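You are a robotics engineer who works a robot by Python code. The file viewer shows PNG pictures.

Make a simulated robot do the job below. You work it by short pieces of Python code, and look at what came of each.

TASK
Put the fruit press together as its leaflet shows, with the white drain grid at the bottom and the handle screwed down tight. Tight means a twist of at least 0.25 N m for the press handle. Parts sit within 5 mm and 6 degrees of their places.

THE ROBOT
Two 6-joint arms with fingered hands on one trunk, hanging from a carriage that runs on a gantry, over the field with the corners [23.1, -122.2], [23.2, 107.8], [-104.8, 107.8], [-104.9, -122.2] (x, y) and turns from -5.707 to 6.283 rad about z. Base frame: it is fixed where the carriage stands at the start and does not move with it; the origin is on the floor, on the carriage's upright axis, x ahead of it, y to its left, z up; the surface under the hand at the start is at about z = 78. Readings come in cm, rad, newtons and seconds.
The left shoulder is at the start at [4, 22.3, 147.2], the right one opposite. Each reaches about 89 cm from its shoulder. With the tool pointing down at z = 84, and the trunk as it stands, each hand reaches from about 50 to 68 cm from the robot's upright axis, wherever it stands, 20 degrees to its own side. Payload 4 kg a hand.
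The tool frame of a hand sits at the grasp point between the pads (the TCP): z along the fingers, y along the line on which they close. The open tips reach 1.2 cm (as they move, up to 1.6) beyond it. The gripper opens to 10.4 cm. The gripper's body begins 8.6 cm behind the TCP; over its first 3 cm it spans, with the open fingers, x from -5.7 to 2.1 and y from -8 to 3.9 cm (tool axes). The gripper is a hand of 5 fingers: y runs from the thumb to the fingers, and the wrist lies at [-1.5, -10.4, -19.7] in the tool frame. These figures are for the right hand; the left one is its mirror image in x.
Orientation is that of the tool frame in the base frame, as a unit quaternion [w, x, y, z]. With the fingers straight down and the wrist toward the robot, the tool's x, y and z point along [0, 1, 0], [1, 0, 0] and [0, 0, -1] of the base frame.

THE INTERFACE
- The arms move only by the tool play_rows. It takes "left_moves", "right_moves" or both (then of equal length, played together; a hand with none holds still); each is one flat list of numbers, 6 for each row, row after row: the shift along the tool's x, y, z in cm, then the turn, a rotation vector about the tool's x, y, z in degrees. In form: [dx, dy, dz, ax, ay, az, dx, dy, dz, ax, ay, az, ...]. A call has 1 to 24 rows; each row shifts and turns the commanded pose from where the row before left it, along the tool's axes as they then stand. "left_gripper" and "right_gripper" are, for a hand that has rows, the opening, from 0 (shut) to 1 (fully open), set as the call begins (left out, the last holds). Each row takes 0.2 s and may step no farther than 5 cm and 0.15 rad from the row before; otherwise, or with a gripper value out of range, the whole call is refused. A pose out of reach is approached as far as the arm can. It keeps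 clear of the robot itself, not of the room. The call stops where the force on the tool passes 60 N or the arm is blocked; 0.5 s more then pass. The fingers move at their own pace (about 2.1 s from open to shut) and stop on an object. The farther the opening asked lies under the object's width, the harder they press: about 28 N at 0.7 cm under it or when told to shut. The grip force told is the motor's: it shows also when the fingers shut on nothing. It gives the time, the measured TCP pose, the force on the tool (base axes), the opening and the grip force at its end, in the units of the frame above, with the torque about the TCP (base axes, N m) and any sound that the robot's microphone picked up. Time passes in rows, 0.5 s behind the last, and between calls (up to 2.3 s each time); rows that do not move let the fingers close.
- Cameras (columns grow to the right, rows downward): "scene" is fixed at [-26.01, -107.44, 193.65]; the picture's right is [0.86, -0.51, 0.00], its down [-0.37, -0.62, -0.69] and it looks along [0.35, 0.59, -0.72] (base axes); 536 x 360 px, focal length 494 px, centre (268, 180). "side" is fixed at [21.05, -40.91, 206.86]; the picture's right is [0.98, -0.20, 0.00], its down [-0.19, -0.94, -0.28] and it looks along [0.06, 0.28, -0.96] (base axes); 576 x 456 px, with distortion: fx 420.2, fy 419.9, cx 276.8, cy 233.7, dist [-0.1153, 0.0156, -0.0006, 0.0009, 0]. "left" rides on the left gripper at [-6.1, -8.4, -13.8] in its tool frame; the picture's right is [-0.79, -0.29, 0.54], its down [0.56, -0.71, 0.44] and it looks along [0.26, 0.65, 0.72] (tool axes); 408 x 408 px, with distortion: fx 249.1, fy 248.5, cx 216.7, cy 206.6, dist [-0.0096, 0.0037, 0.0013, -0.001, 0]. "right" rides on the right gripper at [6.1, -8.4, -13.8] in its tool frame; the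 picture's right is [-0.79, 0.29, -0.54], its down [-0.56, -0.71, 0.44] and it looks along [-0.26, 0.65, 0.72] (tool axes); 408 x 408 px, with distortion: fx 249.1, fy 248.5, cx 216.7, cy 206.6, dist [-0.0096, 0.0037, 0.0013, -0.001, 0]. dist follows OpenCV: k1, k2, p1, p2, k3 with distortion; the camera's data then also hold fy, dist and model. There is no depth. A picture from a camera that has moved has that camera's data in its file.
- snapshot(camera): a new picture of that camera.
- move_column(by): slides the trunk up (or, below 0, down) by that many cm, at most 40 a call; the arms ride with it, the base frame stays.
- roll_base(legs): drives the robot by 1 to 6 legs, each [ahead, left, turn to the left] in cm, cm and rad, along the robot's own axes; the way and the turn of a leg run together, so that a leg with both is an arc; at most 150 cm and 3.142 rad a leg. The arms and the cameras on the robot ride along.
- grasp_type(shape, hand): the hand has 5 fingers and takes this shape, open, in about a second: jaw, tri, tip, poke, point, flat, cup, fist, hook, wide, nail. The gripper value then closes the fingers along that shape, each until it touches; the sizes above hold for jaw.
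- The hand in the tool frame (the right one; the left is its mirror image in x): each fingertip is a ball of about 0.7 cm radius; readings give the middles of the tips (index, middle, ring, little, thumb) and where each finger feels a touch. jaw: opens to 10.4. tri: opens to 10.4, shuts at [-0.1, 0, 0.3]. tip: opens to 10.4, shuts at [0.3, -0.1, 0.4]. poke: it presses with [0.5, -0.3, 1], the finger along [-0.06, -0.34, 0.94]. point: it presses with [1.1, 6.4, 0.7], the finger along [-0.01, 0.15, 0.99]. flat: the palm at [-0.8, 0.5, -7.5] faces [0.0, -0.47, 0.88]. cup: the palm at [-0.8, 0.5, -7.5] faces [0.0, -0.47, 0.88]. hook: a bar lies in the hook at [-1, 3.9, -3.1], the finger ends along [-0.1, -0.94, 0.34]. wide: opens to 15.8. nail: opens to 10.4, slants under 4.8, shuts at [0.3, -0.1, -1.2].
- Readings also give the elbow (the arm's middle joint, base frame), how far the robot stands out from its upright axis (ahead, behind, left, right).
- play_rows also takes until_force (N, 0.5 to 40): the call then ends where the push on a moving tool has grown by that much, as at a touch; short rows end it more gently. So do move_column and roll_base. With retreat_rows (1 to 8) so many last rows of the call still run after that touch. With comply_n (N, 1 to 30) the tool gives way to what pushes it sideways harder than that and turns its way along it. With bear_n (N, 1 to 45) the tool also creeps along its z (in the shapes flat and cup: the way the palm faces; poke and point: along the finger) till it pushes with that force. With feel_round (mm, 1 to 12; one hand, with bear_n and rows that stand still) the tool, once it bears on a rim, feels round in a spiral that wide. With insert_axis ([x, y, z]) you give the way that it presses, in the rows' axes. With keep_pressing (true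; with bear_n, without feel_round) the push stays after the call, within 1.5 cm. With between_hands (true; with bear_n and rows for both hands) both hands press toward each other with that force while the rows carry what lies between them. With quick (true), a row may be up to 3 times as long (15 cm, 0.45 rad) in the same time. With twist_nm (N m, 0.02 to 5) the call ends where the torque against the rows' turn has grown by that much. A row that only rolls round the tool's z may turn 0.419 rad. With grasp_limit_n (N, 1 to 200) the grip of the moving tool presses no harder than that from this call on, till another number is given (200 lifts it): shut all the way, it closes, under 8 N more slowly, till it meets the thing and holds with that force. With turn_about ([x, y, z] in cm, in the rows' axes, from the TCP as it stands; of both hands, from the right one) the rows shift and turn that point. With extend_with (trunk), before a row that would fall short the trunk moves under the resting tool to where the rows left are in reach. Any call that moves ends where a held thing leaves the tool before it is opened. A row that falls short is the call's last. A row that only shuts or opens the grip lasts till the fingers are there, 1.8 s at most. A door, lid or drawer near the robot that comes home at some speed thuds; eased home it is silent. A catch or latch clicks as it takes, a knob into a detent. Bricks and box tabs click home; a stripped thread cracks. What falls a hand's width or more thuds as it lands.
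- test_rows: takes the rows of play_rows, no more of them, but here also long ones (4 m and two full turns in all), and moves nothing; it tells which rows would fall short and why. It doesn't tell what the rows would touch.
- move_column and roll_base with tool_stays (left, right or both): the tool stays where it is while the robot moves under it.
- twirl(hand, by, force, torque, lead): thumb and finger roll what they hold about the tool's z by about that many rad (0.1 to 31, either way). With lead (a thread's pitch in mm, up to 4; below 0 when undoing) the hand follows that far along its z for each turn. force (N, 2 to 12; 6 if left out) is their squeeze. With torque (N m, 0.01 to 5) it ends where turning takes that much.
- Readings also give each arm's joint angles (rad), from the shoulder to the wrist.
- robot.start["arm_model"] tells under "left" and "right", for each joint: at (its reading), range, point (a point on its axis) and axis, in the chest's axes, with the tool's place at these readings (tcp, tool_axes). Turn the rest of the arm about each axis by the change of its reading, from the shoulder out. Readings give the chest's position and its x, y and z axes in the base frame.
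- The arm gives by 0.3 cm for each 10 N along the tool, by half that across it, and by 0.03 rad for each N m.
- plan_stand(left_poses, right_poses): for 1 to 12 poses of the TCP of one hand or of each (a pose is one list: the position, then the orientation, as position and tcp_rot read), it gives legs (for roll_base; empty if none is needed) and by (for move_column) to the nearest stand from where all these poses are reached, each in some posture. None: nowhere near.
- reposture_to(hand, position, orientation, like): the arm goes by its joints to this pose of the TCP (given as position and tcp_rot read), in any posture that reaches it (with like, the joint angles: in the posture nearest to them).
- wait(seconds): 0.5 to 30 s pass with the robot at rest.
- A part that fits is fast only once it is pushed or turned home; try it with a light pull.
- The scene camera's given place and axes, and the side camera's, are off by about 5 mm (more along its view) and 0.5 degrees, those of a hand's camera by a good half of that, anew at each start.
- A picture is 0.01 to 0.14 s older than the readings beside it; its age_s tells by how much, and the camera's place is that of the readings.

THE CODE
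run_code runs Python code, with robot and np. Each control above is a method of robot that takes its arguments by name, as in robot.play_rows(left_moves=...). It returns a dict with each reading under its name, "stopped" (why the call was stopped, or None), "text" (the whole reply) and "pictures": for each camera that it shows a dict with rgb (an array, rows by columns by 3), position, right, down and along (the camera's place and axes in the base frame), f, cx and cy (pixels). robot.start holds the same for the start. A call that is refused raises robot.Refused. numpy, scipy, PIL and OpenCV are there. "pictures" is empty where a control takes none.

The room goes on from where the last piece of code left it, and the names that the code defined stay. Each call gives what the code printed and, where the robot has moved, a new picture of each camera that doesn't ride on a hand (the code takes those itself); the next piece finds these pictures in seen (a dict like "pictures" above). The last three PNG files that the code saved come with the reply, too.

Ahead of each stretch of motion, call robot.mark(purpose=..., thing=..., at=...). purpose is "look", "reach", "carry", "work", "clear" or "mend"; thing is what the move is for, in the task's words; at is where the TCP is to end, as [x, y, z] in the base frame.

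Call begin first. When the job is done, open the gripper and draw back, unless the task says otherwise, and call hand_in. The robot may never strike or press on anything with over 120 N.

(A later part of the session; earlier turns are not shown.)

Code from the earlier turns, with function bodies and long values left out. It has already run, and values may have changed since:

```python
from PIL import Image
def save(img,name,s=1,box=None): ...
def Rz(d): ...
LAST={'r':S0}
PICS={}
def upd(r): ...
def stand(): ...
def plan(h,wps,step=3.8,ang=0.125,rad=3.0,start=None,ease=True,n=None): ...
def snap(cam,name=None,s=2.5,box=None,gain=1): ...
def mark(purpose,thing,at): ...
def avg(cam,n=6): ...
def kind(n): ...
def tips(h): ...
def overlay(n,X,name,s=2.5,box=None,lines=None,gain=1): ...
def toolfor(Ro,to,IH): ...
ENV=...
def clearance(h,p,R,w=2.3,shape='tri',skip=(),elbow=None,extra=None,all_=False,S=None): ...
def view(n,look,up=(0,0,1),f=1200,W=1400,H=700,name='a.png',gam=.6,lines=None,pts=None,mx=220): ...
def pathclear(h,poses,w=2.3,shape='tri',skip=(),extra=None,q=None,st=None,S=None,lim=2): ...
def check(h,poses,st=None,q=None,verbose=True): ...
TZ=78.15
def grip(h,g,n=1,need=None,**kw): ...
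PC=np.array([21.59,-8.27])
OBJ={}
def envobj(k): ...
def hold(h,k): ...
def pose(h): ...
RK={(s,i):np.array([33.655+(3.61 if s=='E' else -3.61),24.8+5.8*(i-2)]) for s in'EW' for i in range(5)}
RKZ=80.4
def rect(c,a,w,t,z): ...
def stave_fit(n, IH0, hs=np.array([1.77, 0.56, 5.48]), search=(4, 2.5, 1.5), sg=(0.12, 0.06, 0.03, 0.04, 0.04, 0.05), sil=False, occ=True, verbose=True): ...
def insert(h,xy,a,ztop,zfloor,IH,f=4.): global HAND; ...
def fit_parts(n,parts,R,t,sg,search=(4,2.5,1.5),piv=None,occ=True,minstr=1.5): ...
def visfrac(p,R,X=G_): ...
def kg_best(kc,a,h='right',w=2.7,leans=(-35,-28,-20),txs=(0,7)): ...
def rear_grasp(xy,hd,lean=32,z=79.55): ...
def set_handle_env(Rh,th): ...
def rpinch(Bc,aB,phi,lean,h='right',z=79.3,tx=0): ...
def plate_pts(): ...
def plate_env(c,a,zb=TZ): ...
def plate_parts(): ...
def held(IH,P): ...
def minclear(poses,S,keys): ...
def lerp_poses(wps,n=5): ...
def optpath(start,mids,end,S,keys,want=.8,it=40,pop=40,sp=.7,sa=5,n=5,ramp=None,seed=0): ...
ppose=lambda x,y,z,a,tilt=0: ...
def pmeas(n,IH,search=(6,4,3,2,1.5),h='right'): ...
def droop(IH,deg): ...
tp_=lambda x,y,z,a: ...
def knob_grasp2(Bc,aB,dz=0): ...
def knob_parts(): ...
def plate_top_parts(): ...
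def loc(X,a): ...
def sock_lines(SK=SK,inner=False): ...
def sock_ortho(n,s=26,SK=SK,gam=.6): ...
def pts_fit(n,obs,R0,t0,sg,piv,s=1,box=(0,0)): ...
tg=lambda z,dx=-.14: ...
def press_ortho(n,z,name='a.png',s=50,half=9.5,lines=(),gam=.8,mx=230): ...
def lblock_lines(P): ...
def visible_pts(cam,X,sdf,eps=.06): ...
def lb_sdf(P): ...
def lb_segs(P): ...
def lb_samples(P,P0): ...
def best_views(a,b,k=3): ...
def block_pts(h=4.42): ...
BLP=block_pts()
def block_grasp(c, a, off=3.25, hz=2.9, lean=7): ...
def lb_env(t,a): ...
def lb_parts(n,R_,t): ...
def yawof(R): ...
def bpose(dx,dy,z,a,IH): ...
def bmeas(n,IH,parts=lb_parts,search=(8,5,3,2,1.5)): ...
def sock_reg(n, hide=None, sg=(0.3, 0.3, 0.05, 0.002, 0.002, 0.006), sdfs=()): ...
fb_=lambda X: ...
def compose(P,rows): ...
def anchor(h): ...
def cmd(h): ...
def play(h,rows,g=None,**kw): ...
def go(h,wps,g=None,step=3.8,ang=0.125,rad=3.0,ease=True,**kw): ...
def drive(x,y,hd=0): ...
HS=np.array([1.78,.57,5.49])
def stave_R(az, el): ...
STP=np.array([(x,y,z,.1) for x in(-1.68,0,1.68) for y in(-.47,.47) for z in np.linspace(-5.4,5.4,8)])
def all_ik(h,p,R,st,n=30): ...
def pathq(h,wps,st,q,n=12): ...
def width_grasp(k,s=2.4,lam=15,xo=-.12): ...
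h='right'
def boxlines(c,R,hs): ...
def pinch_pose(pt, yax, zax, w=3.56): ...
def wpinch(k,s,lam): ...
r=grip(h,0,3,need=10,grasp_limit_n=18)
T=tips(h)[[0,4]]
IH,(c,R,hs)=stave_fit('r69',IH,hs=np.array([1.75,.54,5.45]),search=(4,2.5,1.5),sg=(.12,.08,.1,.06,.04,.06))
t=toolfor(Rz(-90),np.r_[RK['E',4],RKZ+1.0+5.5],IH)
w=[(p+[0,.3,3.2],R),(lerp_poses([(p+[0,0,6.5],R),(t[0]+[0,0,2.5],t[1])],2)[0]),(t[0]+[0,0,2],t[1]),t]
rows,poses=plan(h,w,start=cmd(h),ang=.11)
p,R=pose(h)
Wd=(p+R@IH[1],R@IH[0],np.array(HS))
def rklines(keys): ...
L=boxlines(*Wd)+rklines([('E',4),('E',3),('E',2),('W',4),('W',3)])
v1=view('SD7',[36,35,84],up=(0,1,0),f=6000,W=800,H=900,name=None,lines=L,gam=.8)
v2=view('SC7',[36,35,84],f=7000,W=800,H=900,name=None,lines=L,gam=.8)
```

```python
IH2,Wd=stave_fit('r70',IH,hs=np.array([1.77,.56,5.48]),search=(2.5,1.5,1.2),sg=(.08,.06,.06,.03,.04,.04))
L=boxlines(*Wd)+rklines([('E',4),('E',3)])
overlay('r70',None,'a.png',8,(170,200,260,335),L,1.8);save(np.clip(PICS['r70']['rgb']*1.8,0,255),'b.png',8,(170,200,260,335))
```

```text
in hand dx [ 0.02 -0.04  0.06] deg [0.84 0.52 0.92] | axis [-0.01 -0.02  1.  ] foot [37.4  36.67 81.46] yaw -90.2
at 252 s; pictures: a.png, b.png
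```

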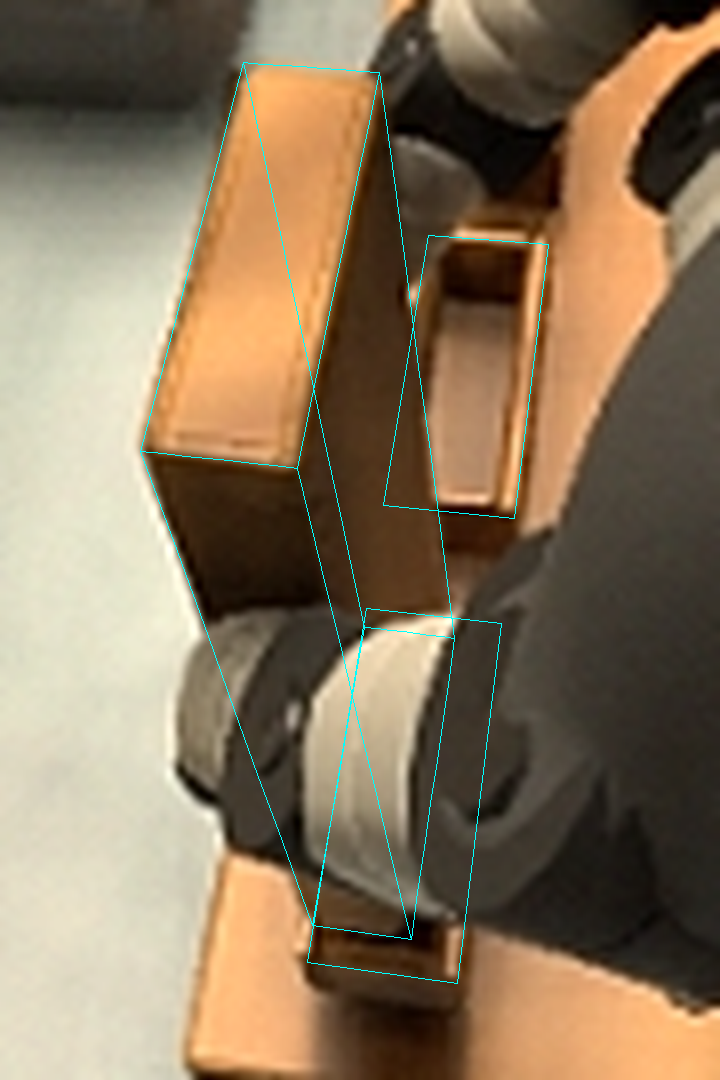

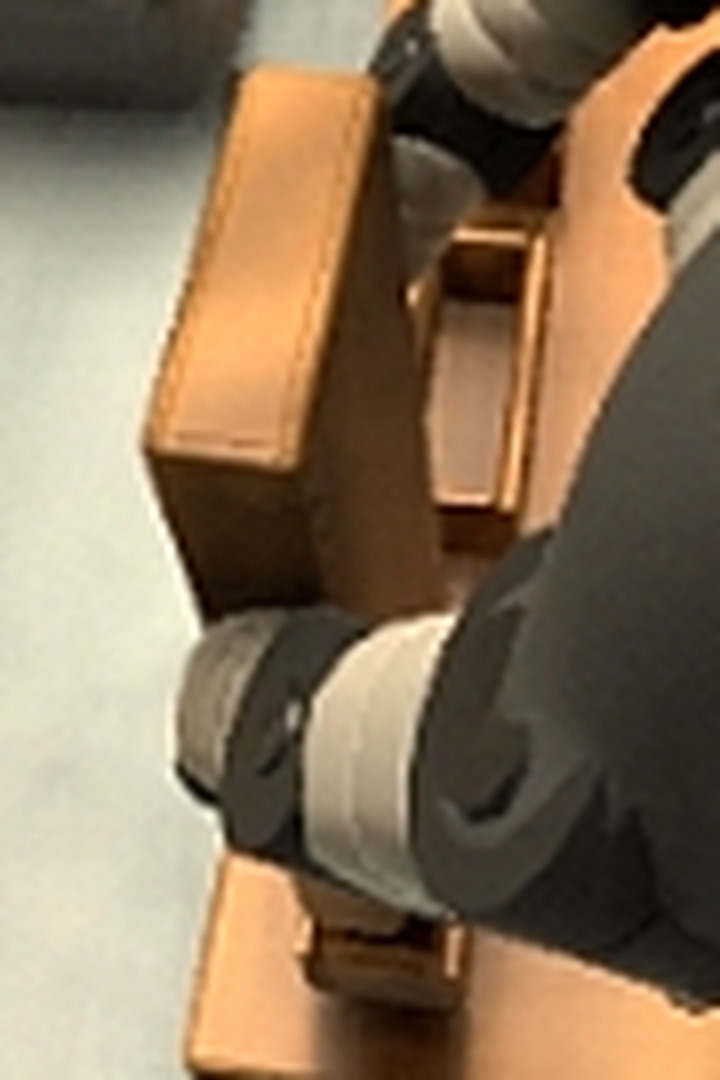

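```python
IH=IH2
ft=insert(h,RK['E',4]-[.03,0],-90,RKZ,79.2,IH,f=3.)
snap('right','r71',2.5)
```

```text
n 1 err 0.00 margin 0.67 maxstep 0.04 min|q5| 0.97 elbow 1.40 q [-0.01  0.27  0.    1.4  -0.53 -0.97  2.22]
right t 252.6 p [36.67 36.59 88.98] z [ 0.62 -0.02 -0.78] yaw -97.7 F [-0.1, 0.0, -0.7] T [-0.02, 0.0, 0.02] w 3.0 g 18.1 stop 
    right_touch: [[0.69, 1.79, 0.36], -, -, -, [0.04, -1.75, 0.25]]
   meas-cmd [-0.06  0.07  0.03] [ 0.31  0.24 -0.39]
foot [37.14 36.51 80.87] err [-0.09  0.11]
n 6 err 0.00 margin 0.65 maxstep 0.03 min|q5| 0.91 elbow 1.32 q [ 0.    0.25  0.    1.32 -0.57 -0.91  2.27]
right t 254.1 p [36.87 36.46 87.04] z [ 0.63 -0.02 -0.78] yaw -97.0 F [-0.4, 0.0, 1.3] T [0.02, 0.0, 0.01] w 3.0 g 18.0 stop 
    right_touch: [[0.74, 1.84, 0.31], -, -, -, [0.04, -1.86, 0.32]]
   meas-cmd [ 0.14 -0.06  0.13] [-0.05 -0.48  0.26]
foot [37.44 36.33 78.94]
at 254 s; pictures: scene, side, r71.png
```

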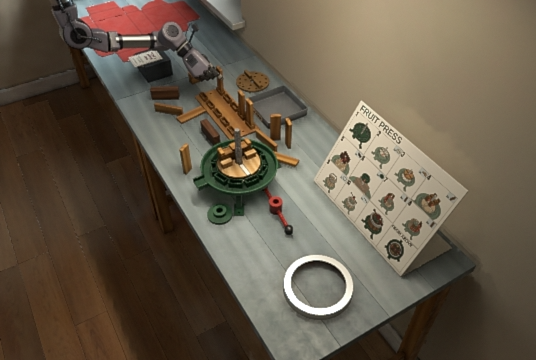

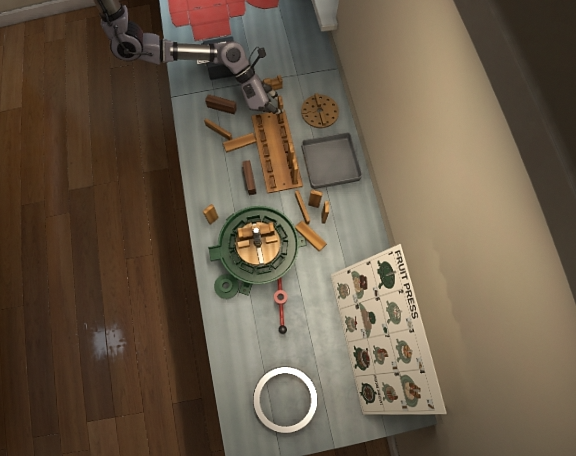

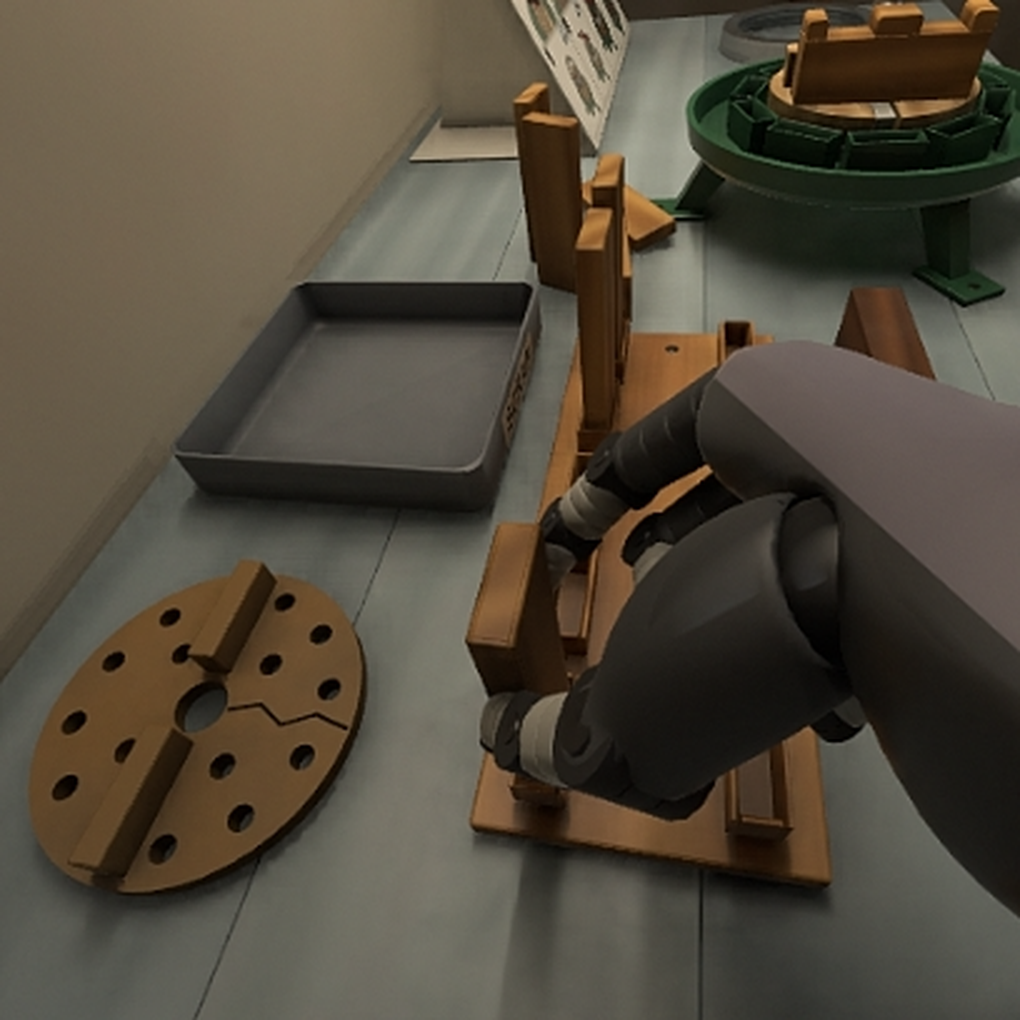

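```python
OBJ['L2']=(np.r_[RK['E',4],79.1+5.5],Rz(90),np.array(HS));envobj('L2')
Rb,tb=Rz(6.4),np.array([35.47,49.96,TZ])
for n in('r68','r69'):
    Rb2,tb2,Ls=fit_parts(n,lb_parts(n,Rb,tb),Rb,tb,(.15,.15,.02,.002,.002,.03),search=(3,2,1.5),occ=False);print(n,tb2,yawof(Rb2))
p,R=cmd(h)
w=[(p-R[:,2]*7+[0,.5,.5],R)]
rows,poses=plan(h,w,start=cmd(h));pathclear(h,poses,w=5.,shape='tip',lim=2)
print(clearance(h,*w[0],w=10.4,shape='tri',all_=4))
for off,hz,lean in[(2.7,3.0,11),(2.9,3.,14),(2.8,3.,12),(3.,3.,12),(3.1,3.,8)]:
    g=block_grasp(tb2,yawof(Rb2),off,hz,lean);IHb=(g[1].T@Rb2,g[1].T@(tb2-g[0]));t=bpose(.06,-2.6,86.73,0,IHb)
    print(off,hz,lean,'closed',clearance(h,*t,w=2.4,all_=1.2),'open',clearance(h,*t,w=3.2,all_=1.2))
```

```text
shift [-0.02 -0.12 -0.01] deg [ 0.03 -0.02  0.01] n 259
r68 [35.45 49.84 78.14] 6.4107397577296945
shift [-0.13 -0.25 -0.  ] deg [0.05 0.01 0.  ] n 239
r69 [35.34 49.71 78.15] 6.403843342957538
clear {'L2': (0.6, 'sph0', 'row0')}
{}
2.7 3.0 11 closed {'spindle': (0.93, 16), 'plateB': (0.38, 16), 'LN': (0.62, 17)} open {'spindle': (0.87, 16), 'plateB': (0.38, 16), 'LN': (0.31, 17)}
2.9 3.0 14 closed {'spindle': (1.13, 16), 'plateB': (0.38, 16), 'LN': (0.47, 17)} open {'spindle': (1.07, 16), 'plateB': (0.38, 16), 'LN': (0.13, 17)}
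2.8 3.0 12 closed {'spindle': (1.03, 16), 'plateB': (0.38, 16), 'LN': (0.55, 17)} open {'spindle': (0.97, 16), 'plateB': (0.38, 16), 'LN': (0.23, 17)}
3.0 3.0 12 closed {'plateB': (0.38, 16), 'LN': (0.46, 17)} open {'spindle': (1.17, 16), 'plateB': (0.38, 16), 'LN': (0.11, 17)}
3.1 3.0 8 closed {'plateB': (0.38, 16), 'LN': (0.47, 17)} open {'plateB': (0.38, 16), 'LN': (0.12, 17)}
at 254 s; pictures: none, as the robot has not moved
```

```python
mark('clear','stave (in the rack)',w[0][0])
grip(h,.47,1);go(h,w)
g=block_grasp([35.44,49.88,TZ],6.4,2.7,3.05,11);pre=(g[0]-g[1][:,2]*5,g[1])
mark('reach','light block',g[0])
r=upd(robot.grasp_type(shape='tri',hand='right'))
w=[(pre[0]+[-.5,-1,4],g[1]),pre]
rows,poses=plan(h,w,start=cmd(h));pathclear(h,poses,w=9.,shape='tri',lim=2.5)
```

```text
right t 255.6 p [36.75 36.54 86.94] z [ 0.63 -0.02 -0.78] yaw -97.1 F [0.0, -0.1, -1.1] T [0.0, -0.01, -0.01] w 4.93 g 0.0 stop 
   meas-cmd [-0.02  0.03 -0.01] [ 0.02 -0.21  0.09]
n 4 err 0.00 margin 0.67 maxstep 0.14 min|q5| 0.95 elbow 1.40 q [-0.16  0.31  0.    1.68 -0.46 -1.1   2.19]
right t 256.9 p [32.25 37.29 93.  ] z [ 0.63 -0.02 -0.78] yaw -97.0 F [0.5, -0.1, 0.4] T [0.0, -0.01, 0.03] w 4.93 g 0.0 stop 
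   meas-cmd [-0.13  0.11  0.11] [-0.01 -0.13  0.19]
clear {}
at 258 s; pictures: scene, side
```

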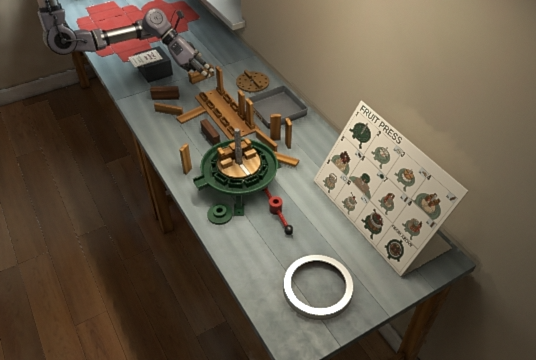

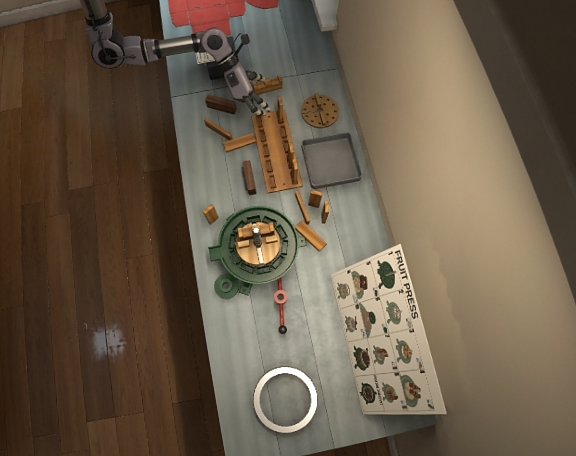

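```python
go(h,w,g=.42)
snap('right','r72')
Rb,tb=Rz(6.4),np.array([35.44,49.88,TZ])
Rb2,tb2,Ls=fit_parts('r72',lb_parts('r72',Rb,tb),Rb,tb,(.15,.15,.02,.002,.002,.03),search=(3,2,1.5),occ=False);print(tb2,yawof(Rb2))
overlay('r72',None,'a.png',2.5,None,Ls,1.5)
```

```text
n 7 err 0.00 margin 0.37 maxstep 0.15 min|q5| 1.14 elbow 1.51 q [-0.   -0.03  0.    1.51 -0.67 -1.29  1.63]
right t 262.1 p [31.8  49.63 86.28] z [ 0.19  0.02 -0.98] yaw -83.5 F [-0.4, 0.3, 0.0] T [-0.01, 0.01, 0.02] w 4.28 g 0.1 stop 
   meas-cmd [ 0.07  0.17 -0.2 ] [-0.08  0.05  0.07]
shift [-0.02  0.03 -0.01] deg [-0.02 -0.01  0.02] n 222
[35.42 49.91 78.14] 6.417795085976655
at 262 s; pictures: scene, side, r72.png, a.png
```

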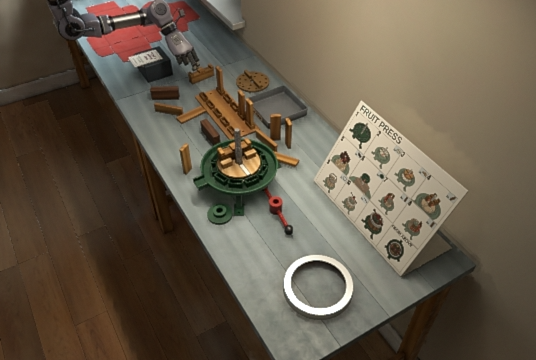

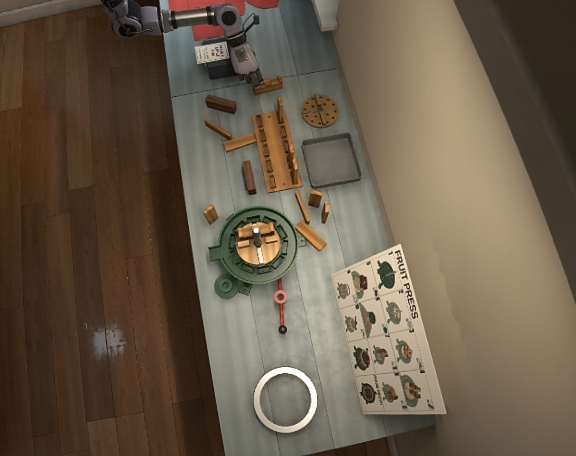

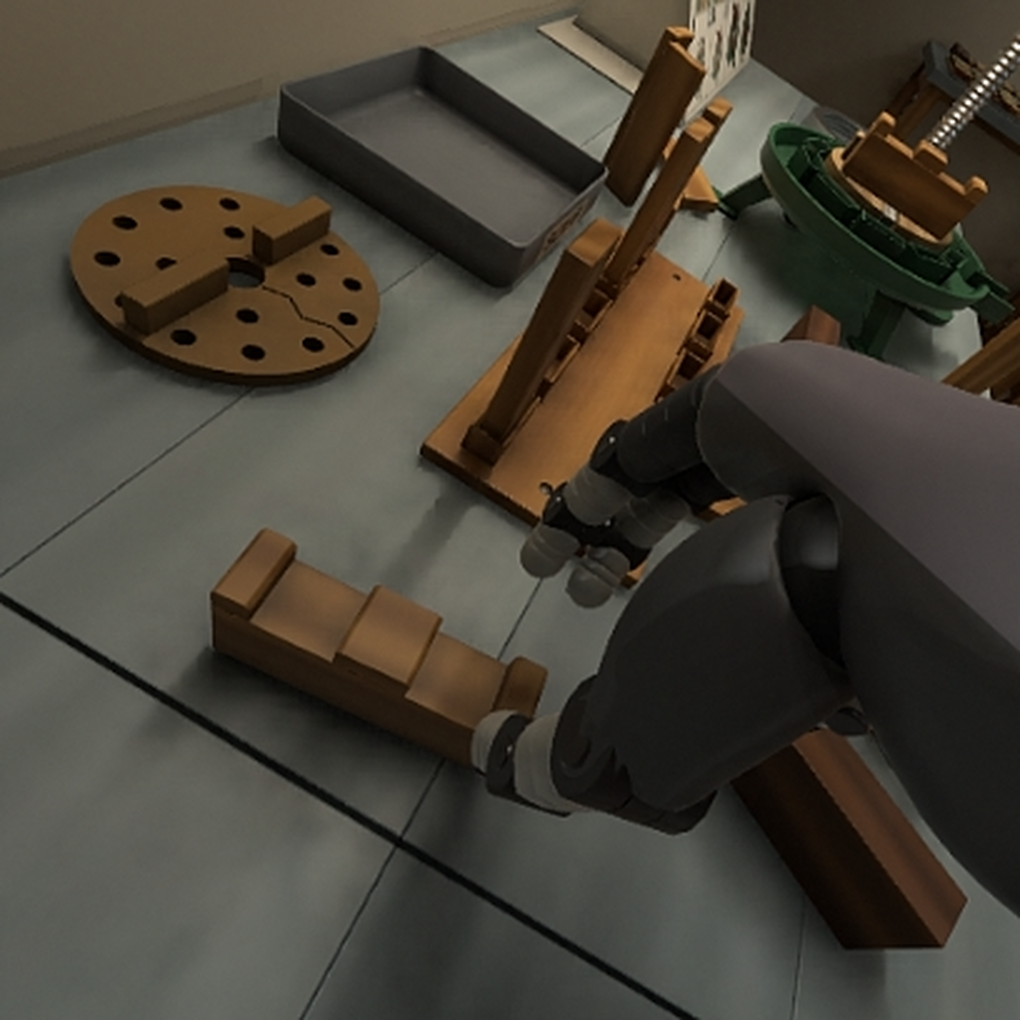

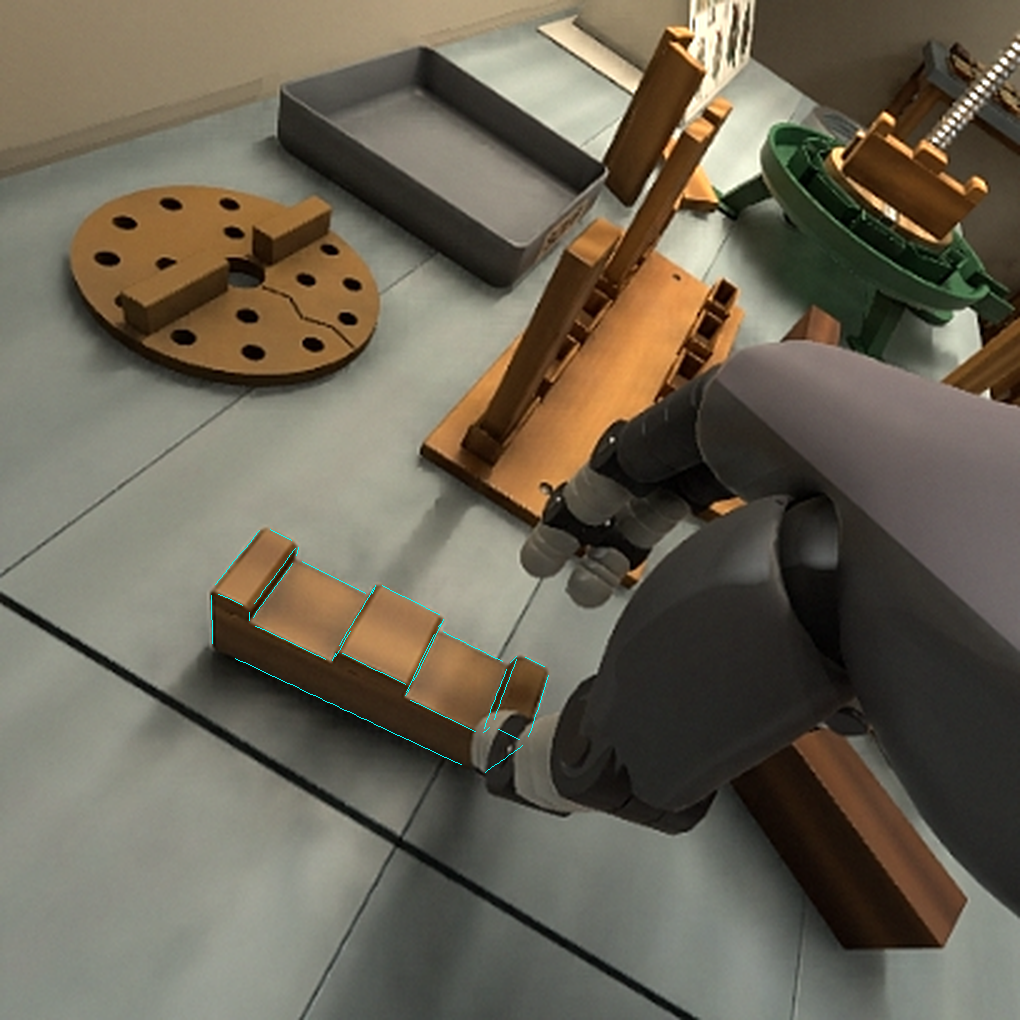

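```python
g=block_grasp(tb2,yawof(Rb2),2.7,2.95,11)
go(h,[g],step=1.6)
r=grip(h,0,3,need=10,grasp_limit_n=25)
print((tips(h)[[0,1,4]]-tb2)@Rb2)
p,R=pose(h);IHb=(R.T@Rb2,R.T@(tb2-p));ENV.pop('B2',None)
IHb=bmeas('r73',IHb,search=(4,3,2,1.5))
```

```text
n 5 err 0.00 margin 0.37 maxstep 0.06 min|q5| 1.16 elbow 1.29 q [ 0.04 -0.02  0.    1.29 -0.71 -1.16  1.75]
right t 263.5 p [32.8  49.58 81.44] z [ 0.19  0.02 -0.98] yaw -83.6 F [-0.4, 0.6, 0.3] T [-0.02, 0.01, -0.01] w 4.33 g 0.1 stop 
   meas-cmd [ 0.14 -0.02 -0.03] [-0.05 -0.02  0.01]
right t 265.4 p [32.77 49.57 81.46] z [ 0.19  0.02 -0.98] yaw -83.6 F [-0.2, -0.2, 0.1] T [-0.03, -0.02, -0.03] w 1.7 g 25.3 stop 
    right_touch: [[0.71, 1.11, 0.4], [-0.98, 1.06, 0.24], -, -, [-0.13, -1.46, 0.31]]
   meas-cmd [ 0.06 -0.02  0.  ] [-0.04 -0.04 -0.05]
[[-1.94 -1.47  3.01]
 [-3.62 -1.62  2.76]
 [-2.67  1.92  2.99]]
shift [ 0.06  0.06 -0.02] deg [ 1.06 -0.23 -0.5 ] n 165
shift [ 0.  0. -0.] deg [ 0.01  0.04 -0.06] n 164
[35.5  50.01 78.14] yaw 5.9 up [-0.   -0.02  1.  ]
at 265 s; pictures: scene, side, r73.png, a.png
```

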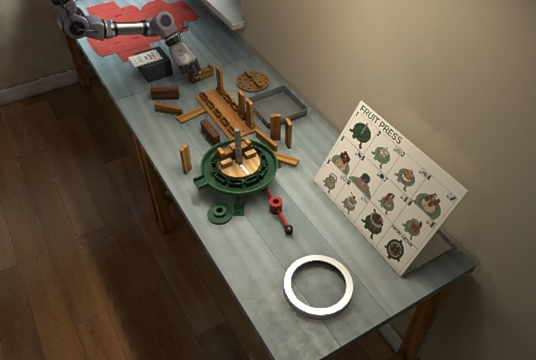

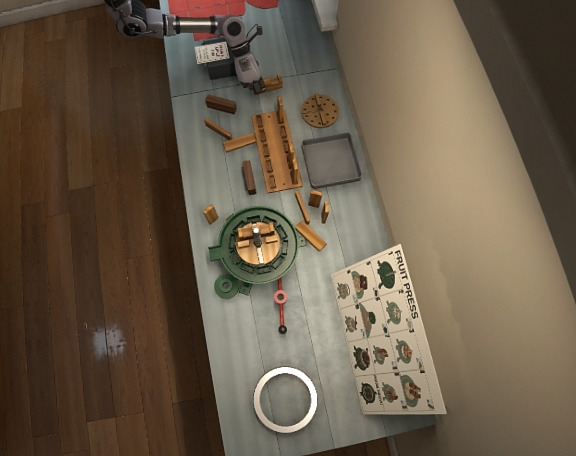

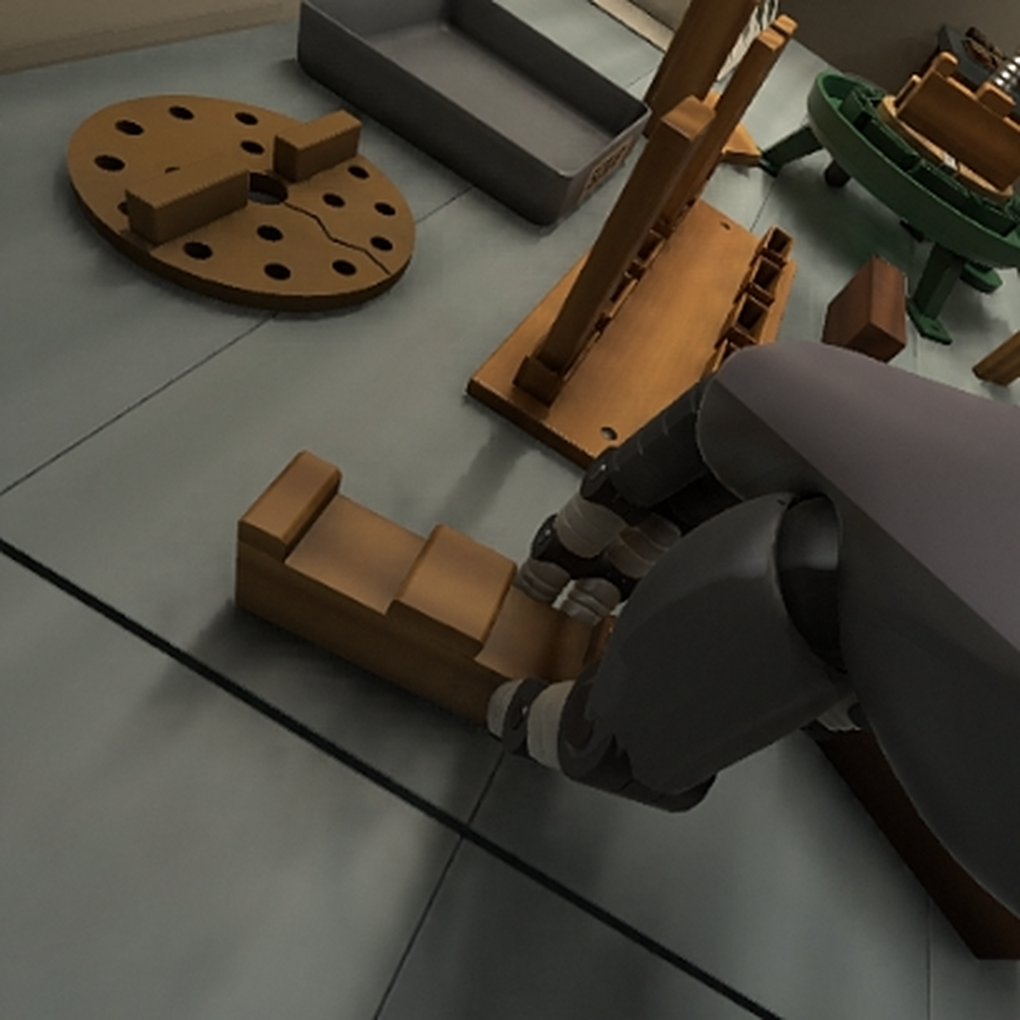

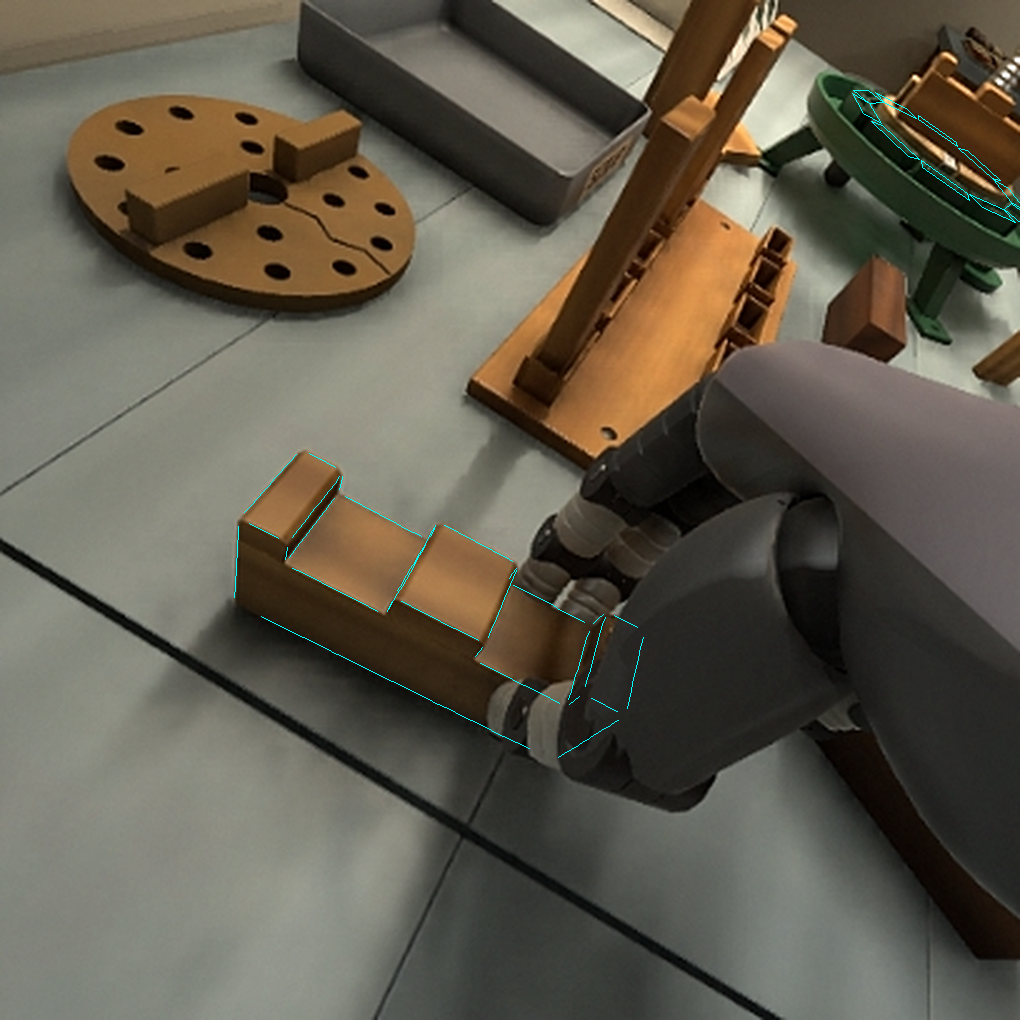

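```python
p,R=cmd(h);st0=stand();st1=(-20,50,141.1,-.55)
t=bpose(.06,-2.6,86.73,0,IHb);print(t[0])
w1=[(p+[0,0,5],R),(np.array([28.,44,104.5]),t[1])]
rows,poses=plan(h,w1,start=cmd(h));e,m,q=check(h,poses);pathclear(h,poses,w=2.4,extra=held(IHb,BLP),lim=3)
s0=(w1[-1][0]+np.r_[np.array(st1[:2])-st0[:2],0],t[1])
pp=bpose(-.1,-3.1,89.3,0,IHb)
w2=[bpose(-.6,-3.6,101.5,0,IHb),bpose(-.5,-3.4,95,0,IHb),pp]
rows,poses=plan(h,w2,start=s0,rad=2);check(h,poses,st1,q);pathclear(h,poses,w=2.4,extra=held(IHb,BLP),lim=3,q=q,st=st1)
```

```text
[ 18.91 -10.97  90.07]
n 9 err 0.00 margin 0.15 maxstep 0.12 min|q5| 1.21 elbow 1.36 q [ 0.04  0.15  0.    2.04 -0.53 -1.86  1.41]
clear {'table': (1.72, 'sph37', 'row0')}
n 10 err 0.01 margin 0.14 maxstep 0.20 min|q5| 1.31 elbow 1.58 q [-0.14  0.68  0.    1.58 -0.01 -1.31  1.76]
clear {'spindle': (0.9, 'sph65', 'row9'), 'plateA': (1.17, 'sph82', 'row9'), 'plateB': (1.28, 'sph40', 'row9'), 'LN': (2.21, 'sph16', 'row9'), 'rib': (2.94, 'sph61', 'row9')}
at 265 s; pictures: none, as the robot has not moved
```

```python
mark('carry','light block',t[0])
w1=[(p+[-.3,0,6],R),(np.array([27.,40,104.5]),t[1])]
rows,poses=plan(h,w1,start=cmd(h));pathclear(h,poses,w=2.4,extra=held(IHb,BLP),lim=3)
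go(h,w1);drive(-20,50)
rows,poses=plan(h,w2,start=cmd(h),rad=2,step=3);wc=pathclear(h,poses,w=2.4,extra=held(IHb,BLP),lim=3)
assert min(v[0] for v in wc.values())>.6
go(h,w2,rad=2,step=3)
IHb=bmeas('r74',IHb,search=(4,3,2,1.5))
Rn,tn,Ls=fit_parts('r74',lb_parts('r74',Rz(-.2),np.r_[PC+[.07,2.7],86.73]),Rz(-.2),np.r_[PC+[.07,2.7],86.73],(.15,.15,.03,.002,.002,.02),search=(3,2,1.5),occ=False);print('LN',tn-np.r_[PC,0],yawof(Rn))
overlay('r74',None,'b.png',2.5,None,Ls,1.3)
```

```text
clear {'table': (1.84, 'sph37', 'row0')}
n 9 err 0.00 margin 0.14 maxstep 0.13 min|q5| 1.21 elbow 1.37 q [-0.02  0.34  0.    2.07 -0.34 -1.87  1.52]
right t 267.7 p [ 27.05  40.11 104.55] z [ 0.19 -0.01 -0.98] yaw -89.4 F [0.1, 0.0, -0.8] T [-0.02, 0.03, 0.0] w 1.67 g 25.3 stop 
    right_touch: [[0.71, 1.09, 0.38], [-0.99, 1.09, 0.27], -, -, [0.03, -1.45, 0.27]]
   meas-cmd [0.05 0.11 0.05] [0.11 0.04 0.13]
stand (-20.2, 49.84, 141.14, -0.5959142121346839) None
clear {'spindle': (0.9, 'sph65', 'row10'), 'plateA': (1.17, 'sph82', 'row10'), 'plateB': (1.28, 'sph40', 'row10'), 'LN': (2.21, 'sph16', 'row10'), 'rib': (2.94, 'sph61', 'row10')}
n 11 err 0.00 margin 0.14 maxstep 0.15 min|q5| 1.31 elbow 1.58 q [-0.13  0.67  0.    1.58 -0.02 -1.31  1.76]
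right t 273.2 p [ 18.95 -11.33  92.47] z [ 0.19 -0.01 -0.98] yaw -89.3 F [0.2, 0.4, -1.7] T [-0.02, 0.02, -0.02] w 1.57 g 25.0 stop 
    right_touch: [[0.72, 1.13, 0.46], [-1.06, 1.08, 0.4], -, -, [0.0, -1.48, 0.29]]
   meas-cmd [ 0.2   0.14 -0.17] [ 0.12 -0.06  0.17]
shift [ 0.02  0.05 -0.05] deg [-0.63  0.57 -0.06] n 127
shift [ 0.    0.   -0.03] deg [-0.1  -0.15 -0.11] n 127
[ 21.7  -11.21  89.03] yaw -0.0 up [0.01 0.01 1.  ]
shift [0.03 0.02 0.05] deg [ 0.02  0.   -0.16] n 261
LN [ 0.1   2.72 86.78] -0.3624852502585535
at 273 s; pictures: scene, side, r74.png, a.png, b.png
```

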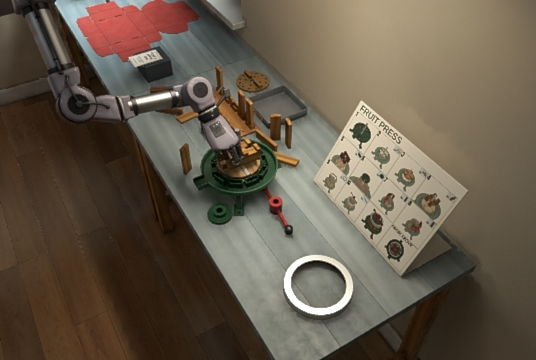

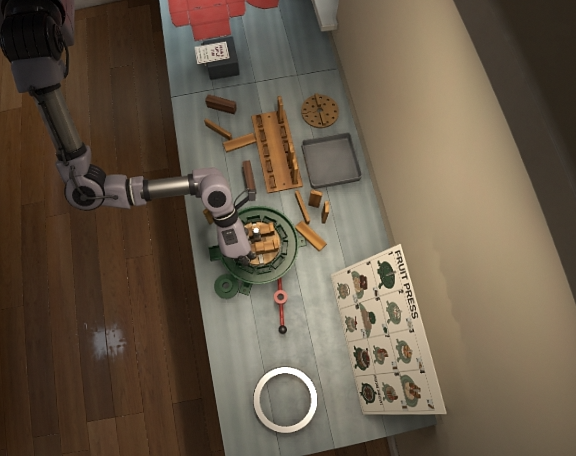

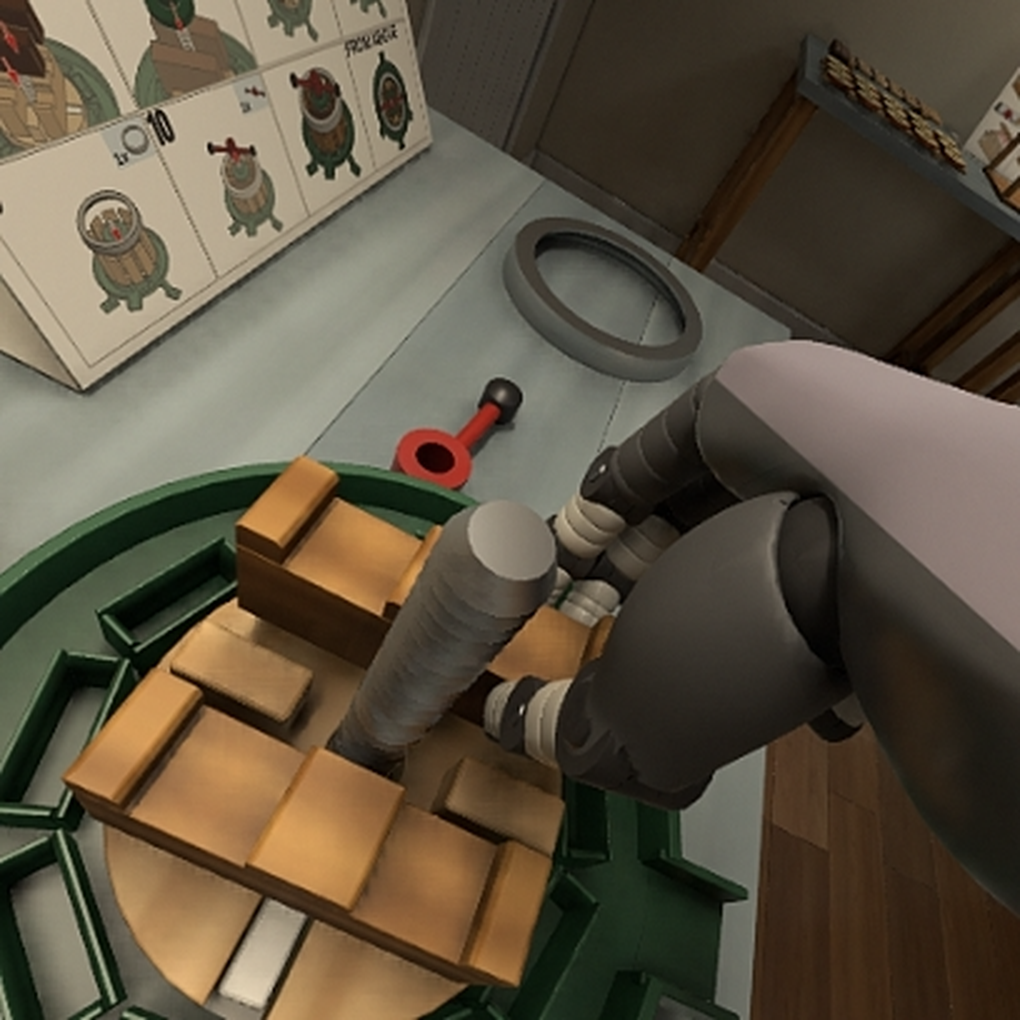

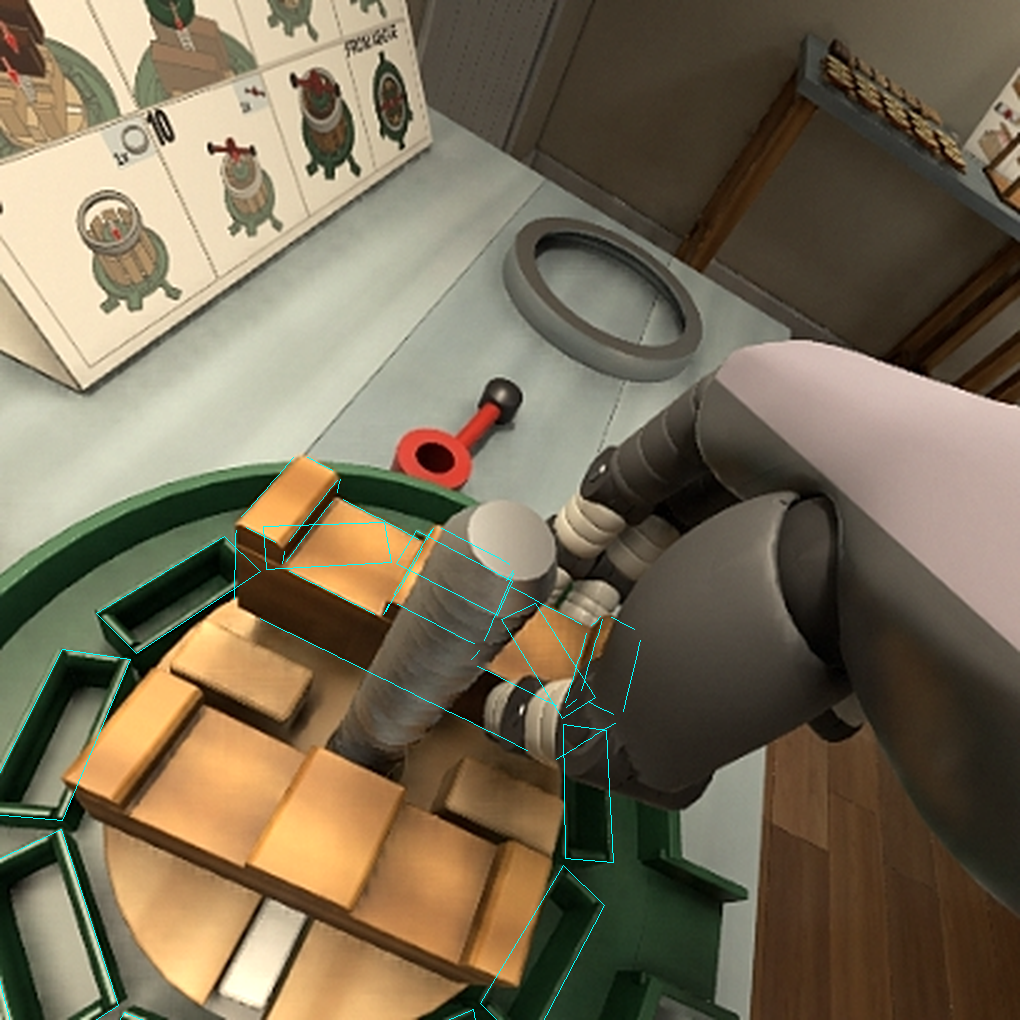

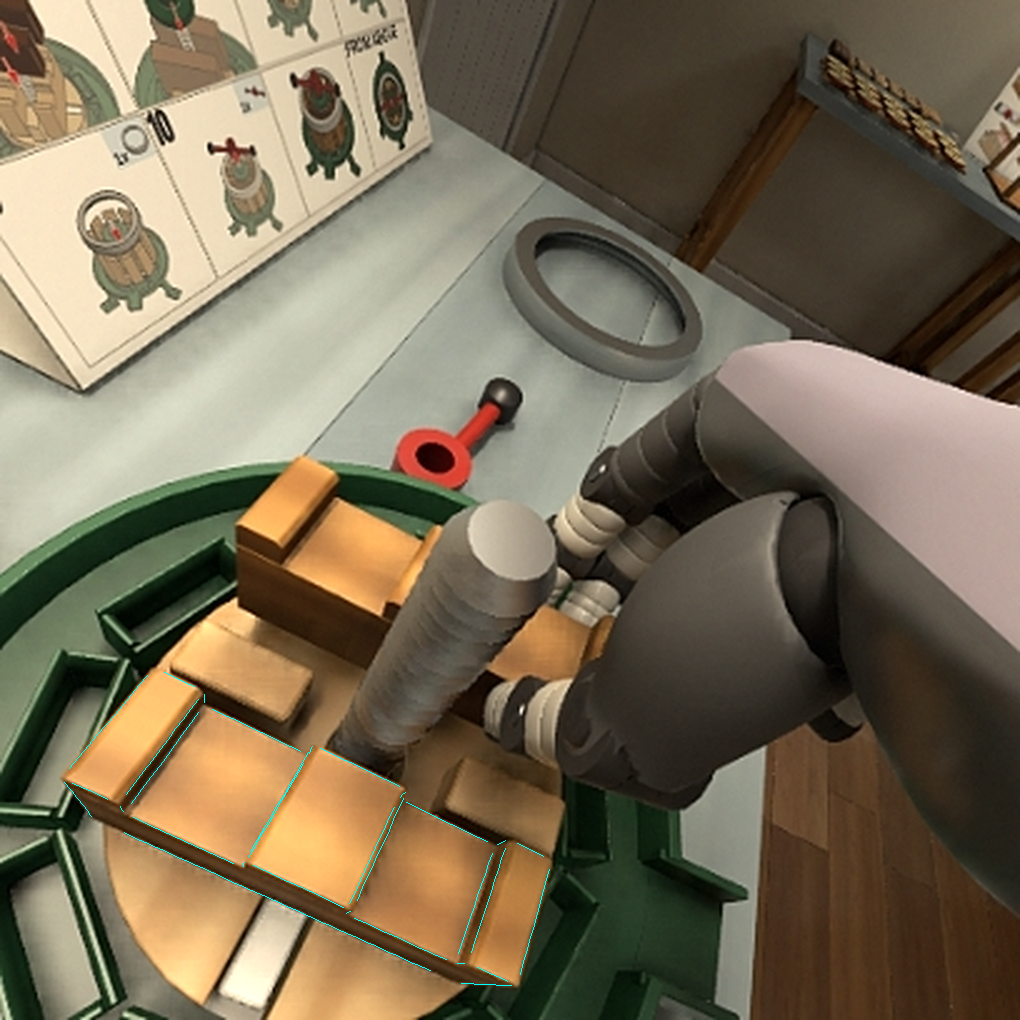

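```python
r=go(h,[bpose(.07,-2.7,87.6,-.2,IHb),bpose(.07,-2.66,86.4,-.2,IHb)],step=.5,rad=.5,ease=False,until_force=3.5)
IHb=bmeas('r75',IHb,search=(2.5,2,1.5));p,R=pose(h);print('LS',p+R@IHb[1]-np.r_[PC,0])
Rn,tn,Ls=fit_parts('r75',lb_parts('r75',Rn,tn),Rn,tn,(.15,.15,.03,.002,.002,.02),search=(3,2,1.5),occ=False);print('LN',tn-np.r_[PC,0],yawof(Rn))
```

```text
n 6 err 0.01 margin 0.72 maxstep 0.02 min|q5| 1.23 elbow 1.49 q [-0.11  0.61  0.    1.49 -0.06 -1.23  1.75]
right t 275.1 p [ 19.13 -10.9   90.17] z [ 0.19  0.   -0.98] yaw -89.4 F [0.1, 0.2, -0.1] T [-0.01, 0.0, 0.01] w 1.54 g 24.9 stop stopped in row 6 (right hand): the force on the tool changed by as muc
    right_touch: [[0.71, 1.1, 0.45], [-1.03, 1.09, 0.46], -, -, [-0.08, -1.52, 0.37]]
shift [-0.01  0.    0.  ] deg [-0.29 -1.09  0.41] n 119
shift [-0.  0.  0.] deg [-0.01 -0.02  0.  ] n 120
[ 21.96 -10.72  86.81] yaw 0.4 up [-0.02 -0.    1.  ]
LS [ 0.37 -2.45 86.81]
shift [0.04 0.09 0.01] deg [-0.01  0.   -0.12] n 253
LN [ 0.15  2.81 86.79] -0.48631403946019647
at 275 s; pictures: scene, side, r75.png, a.png
```

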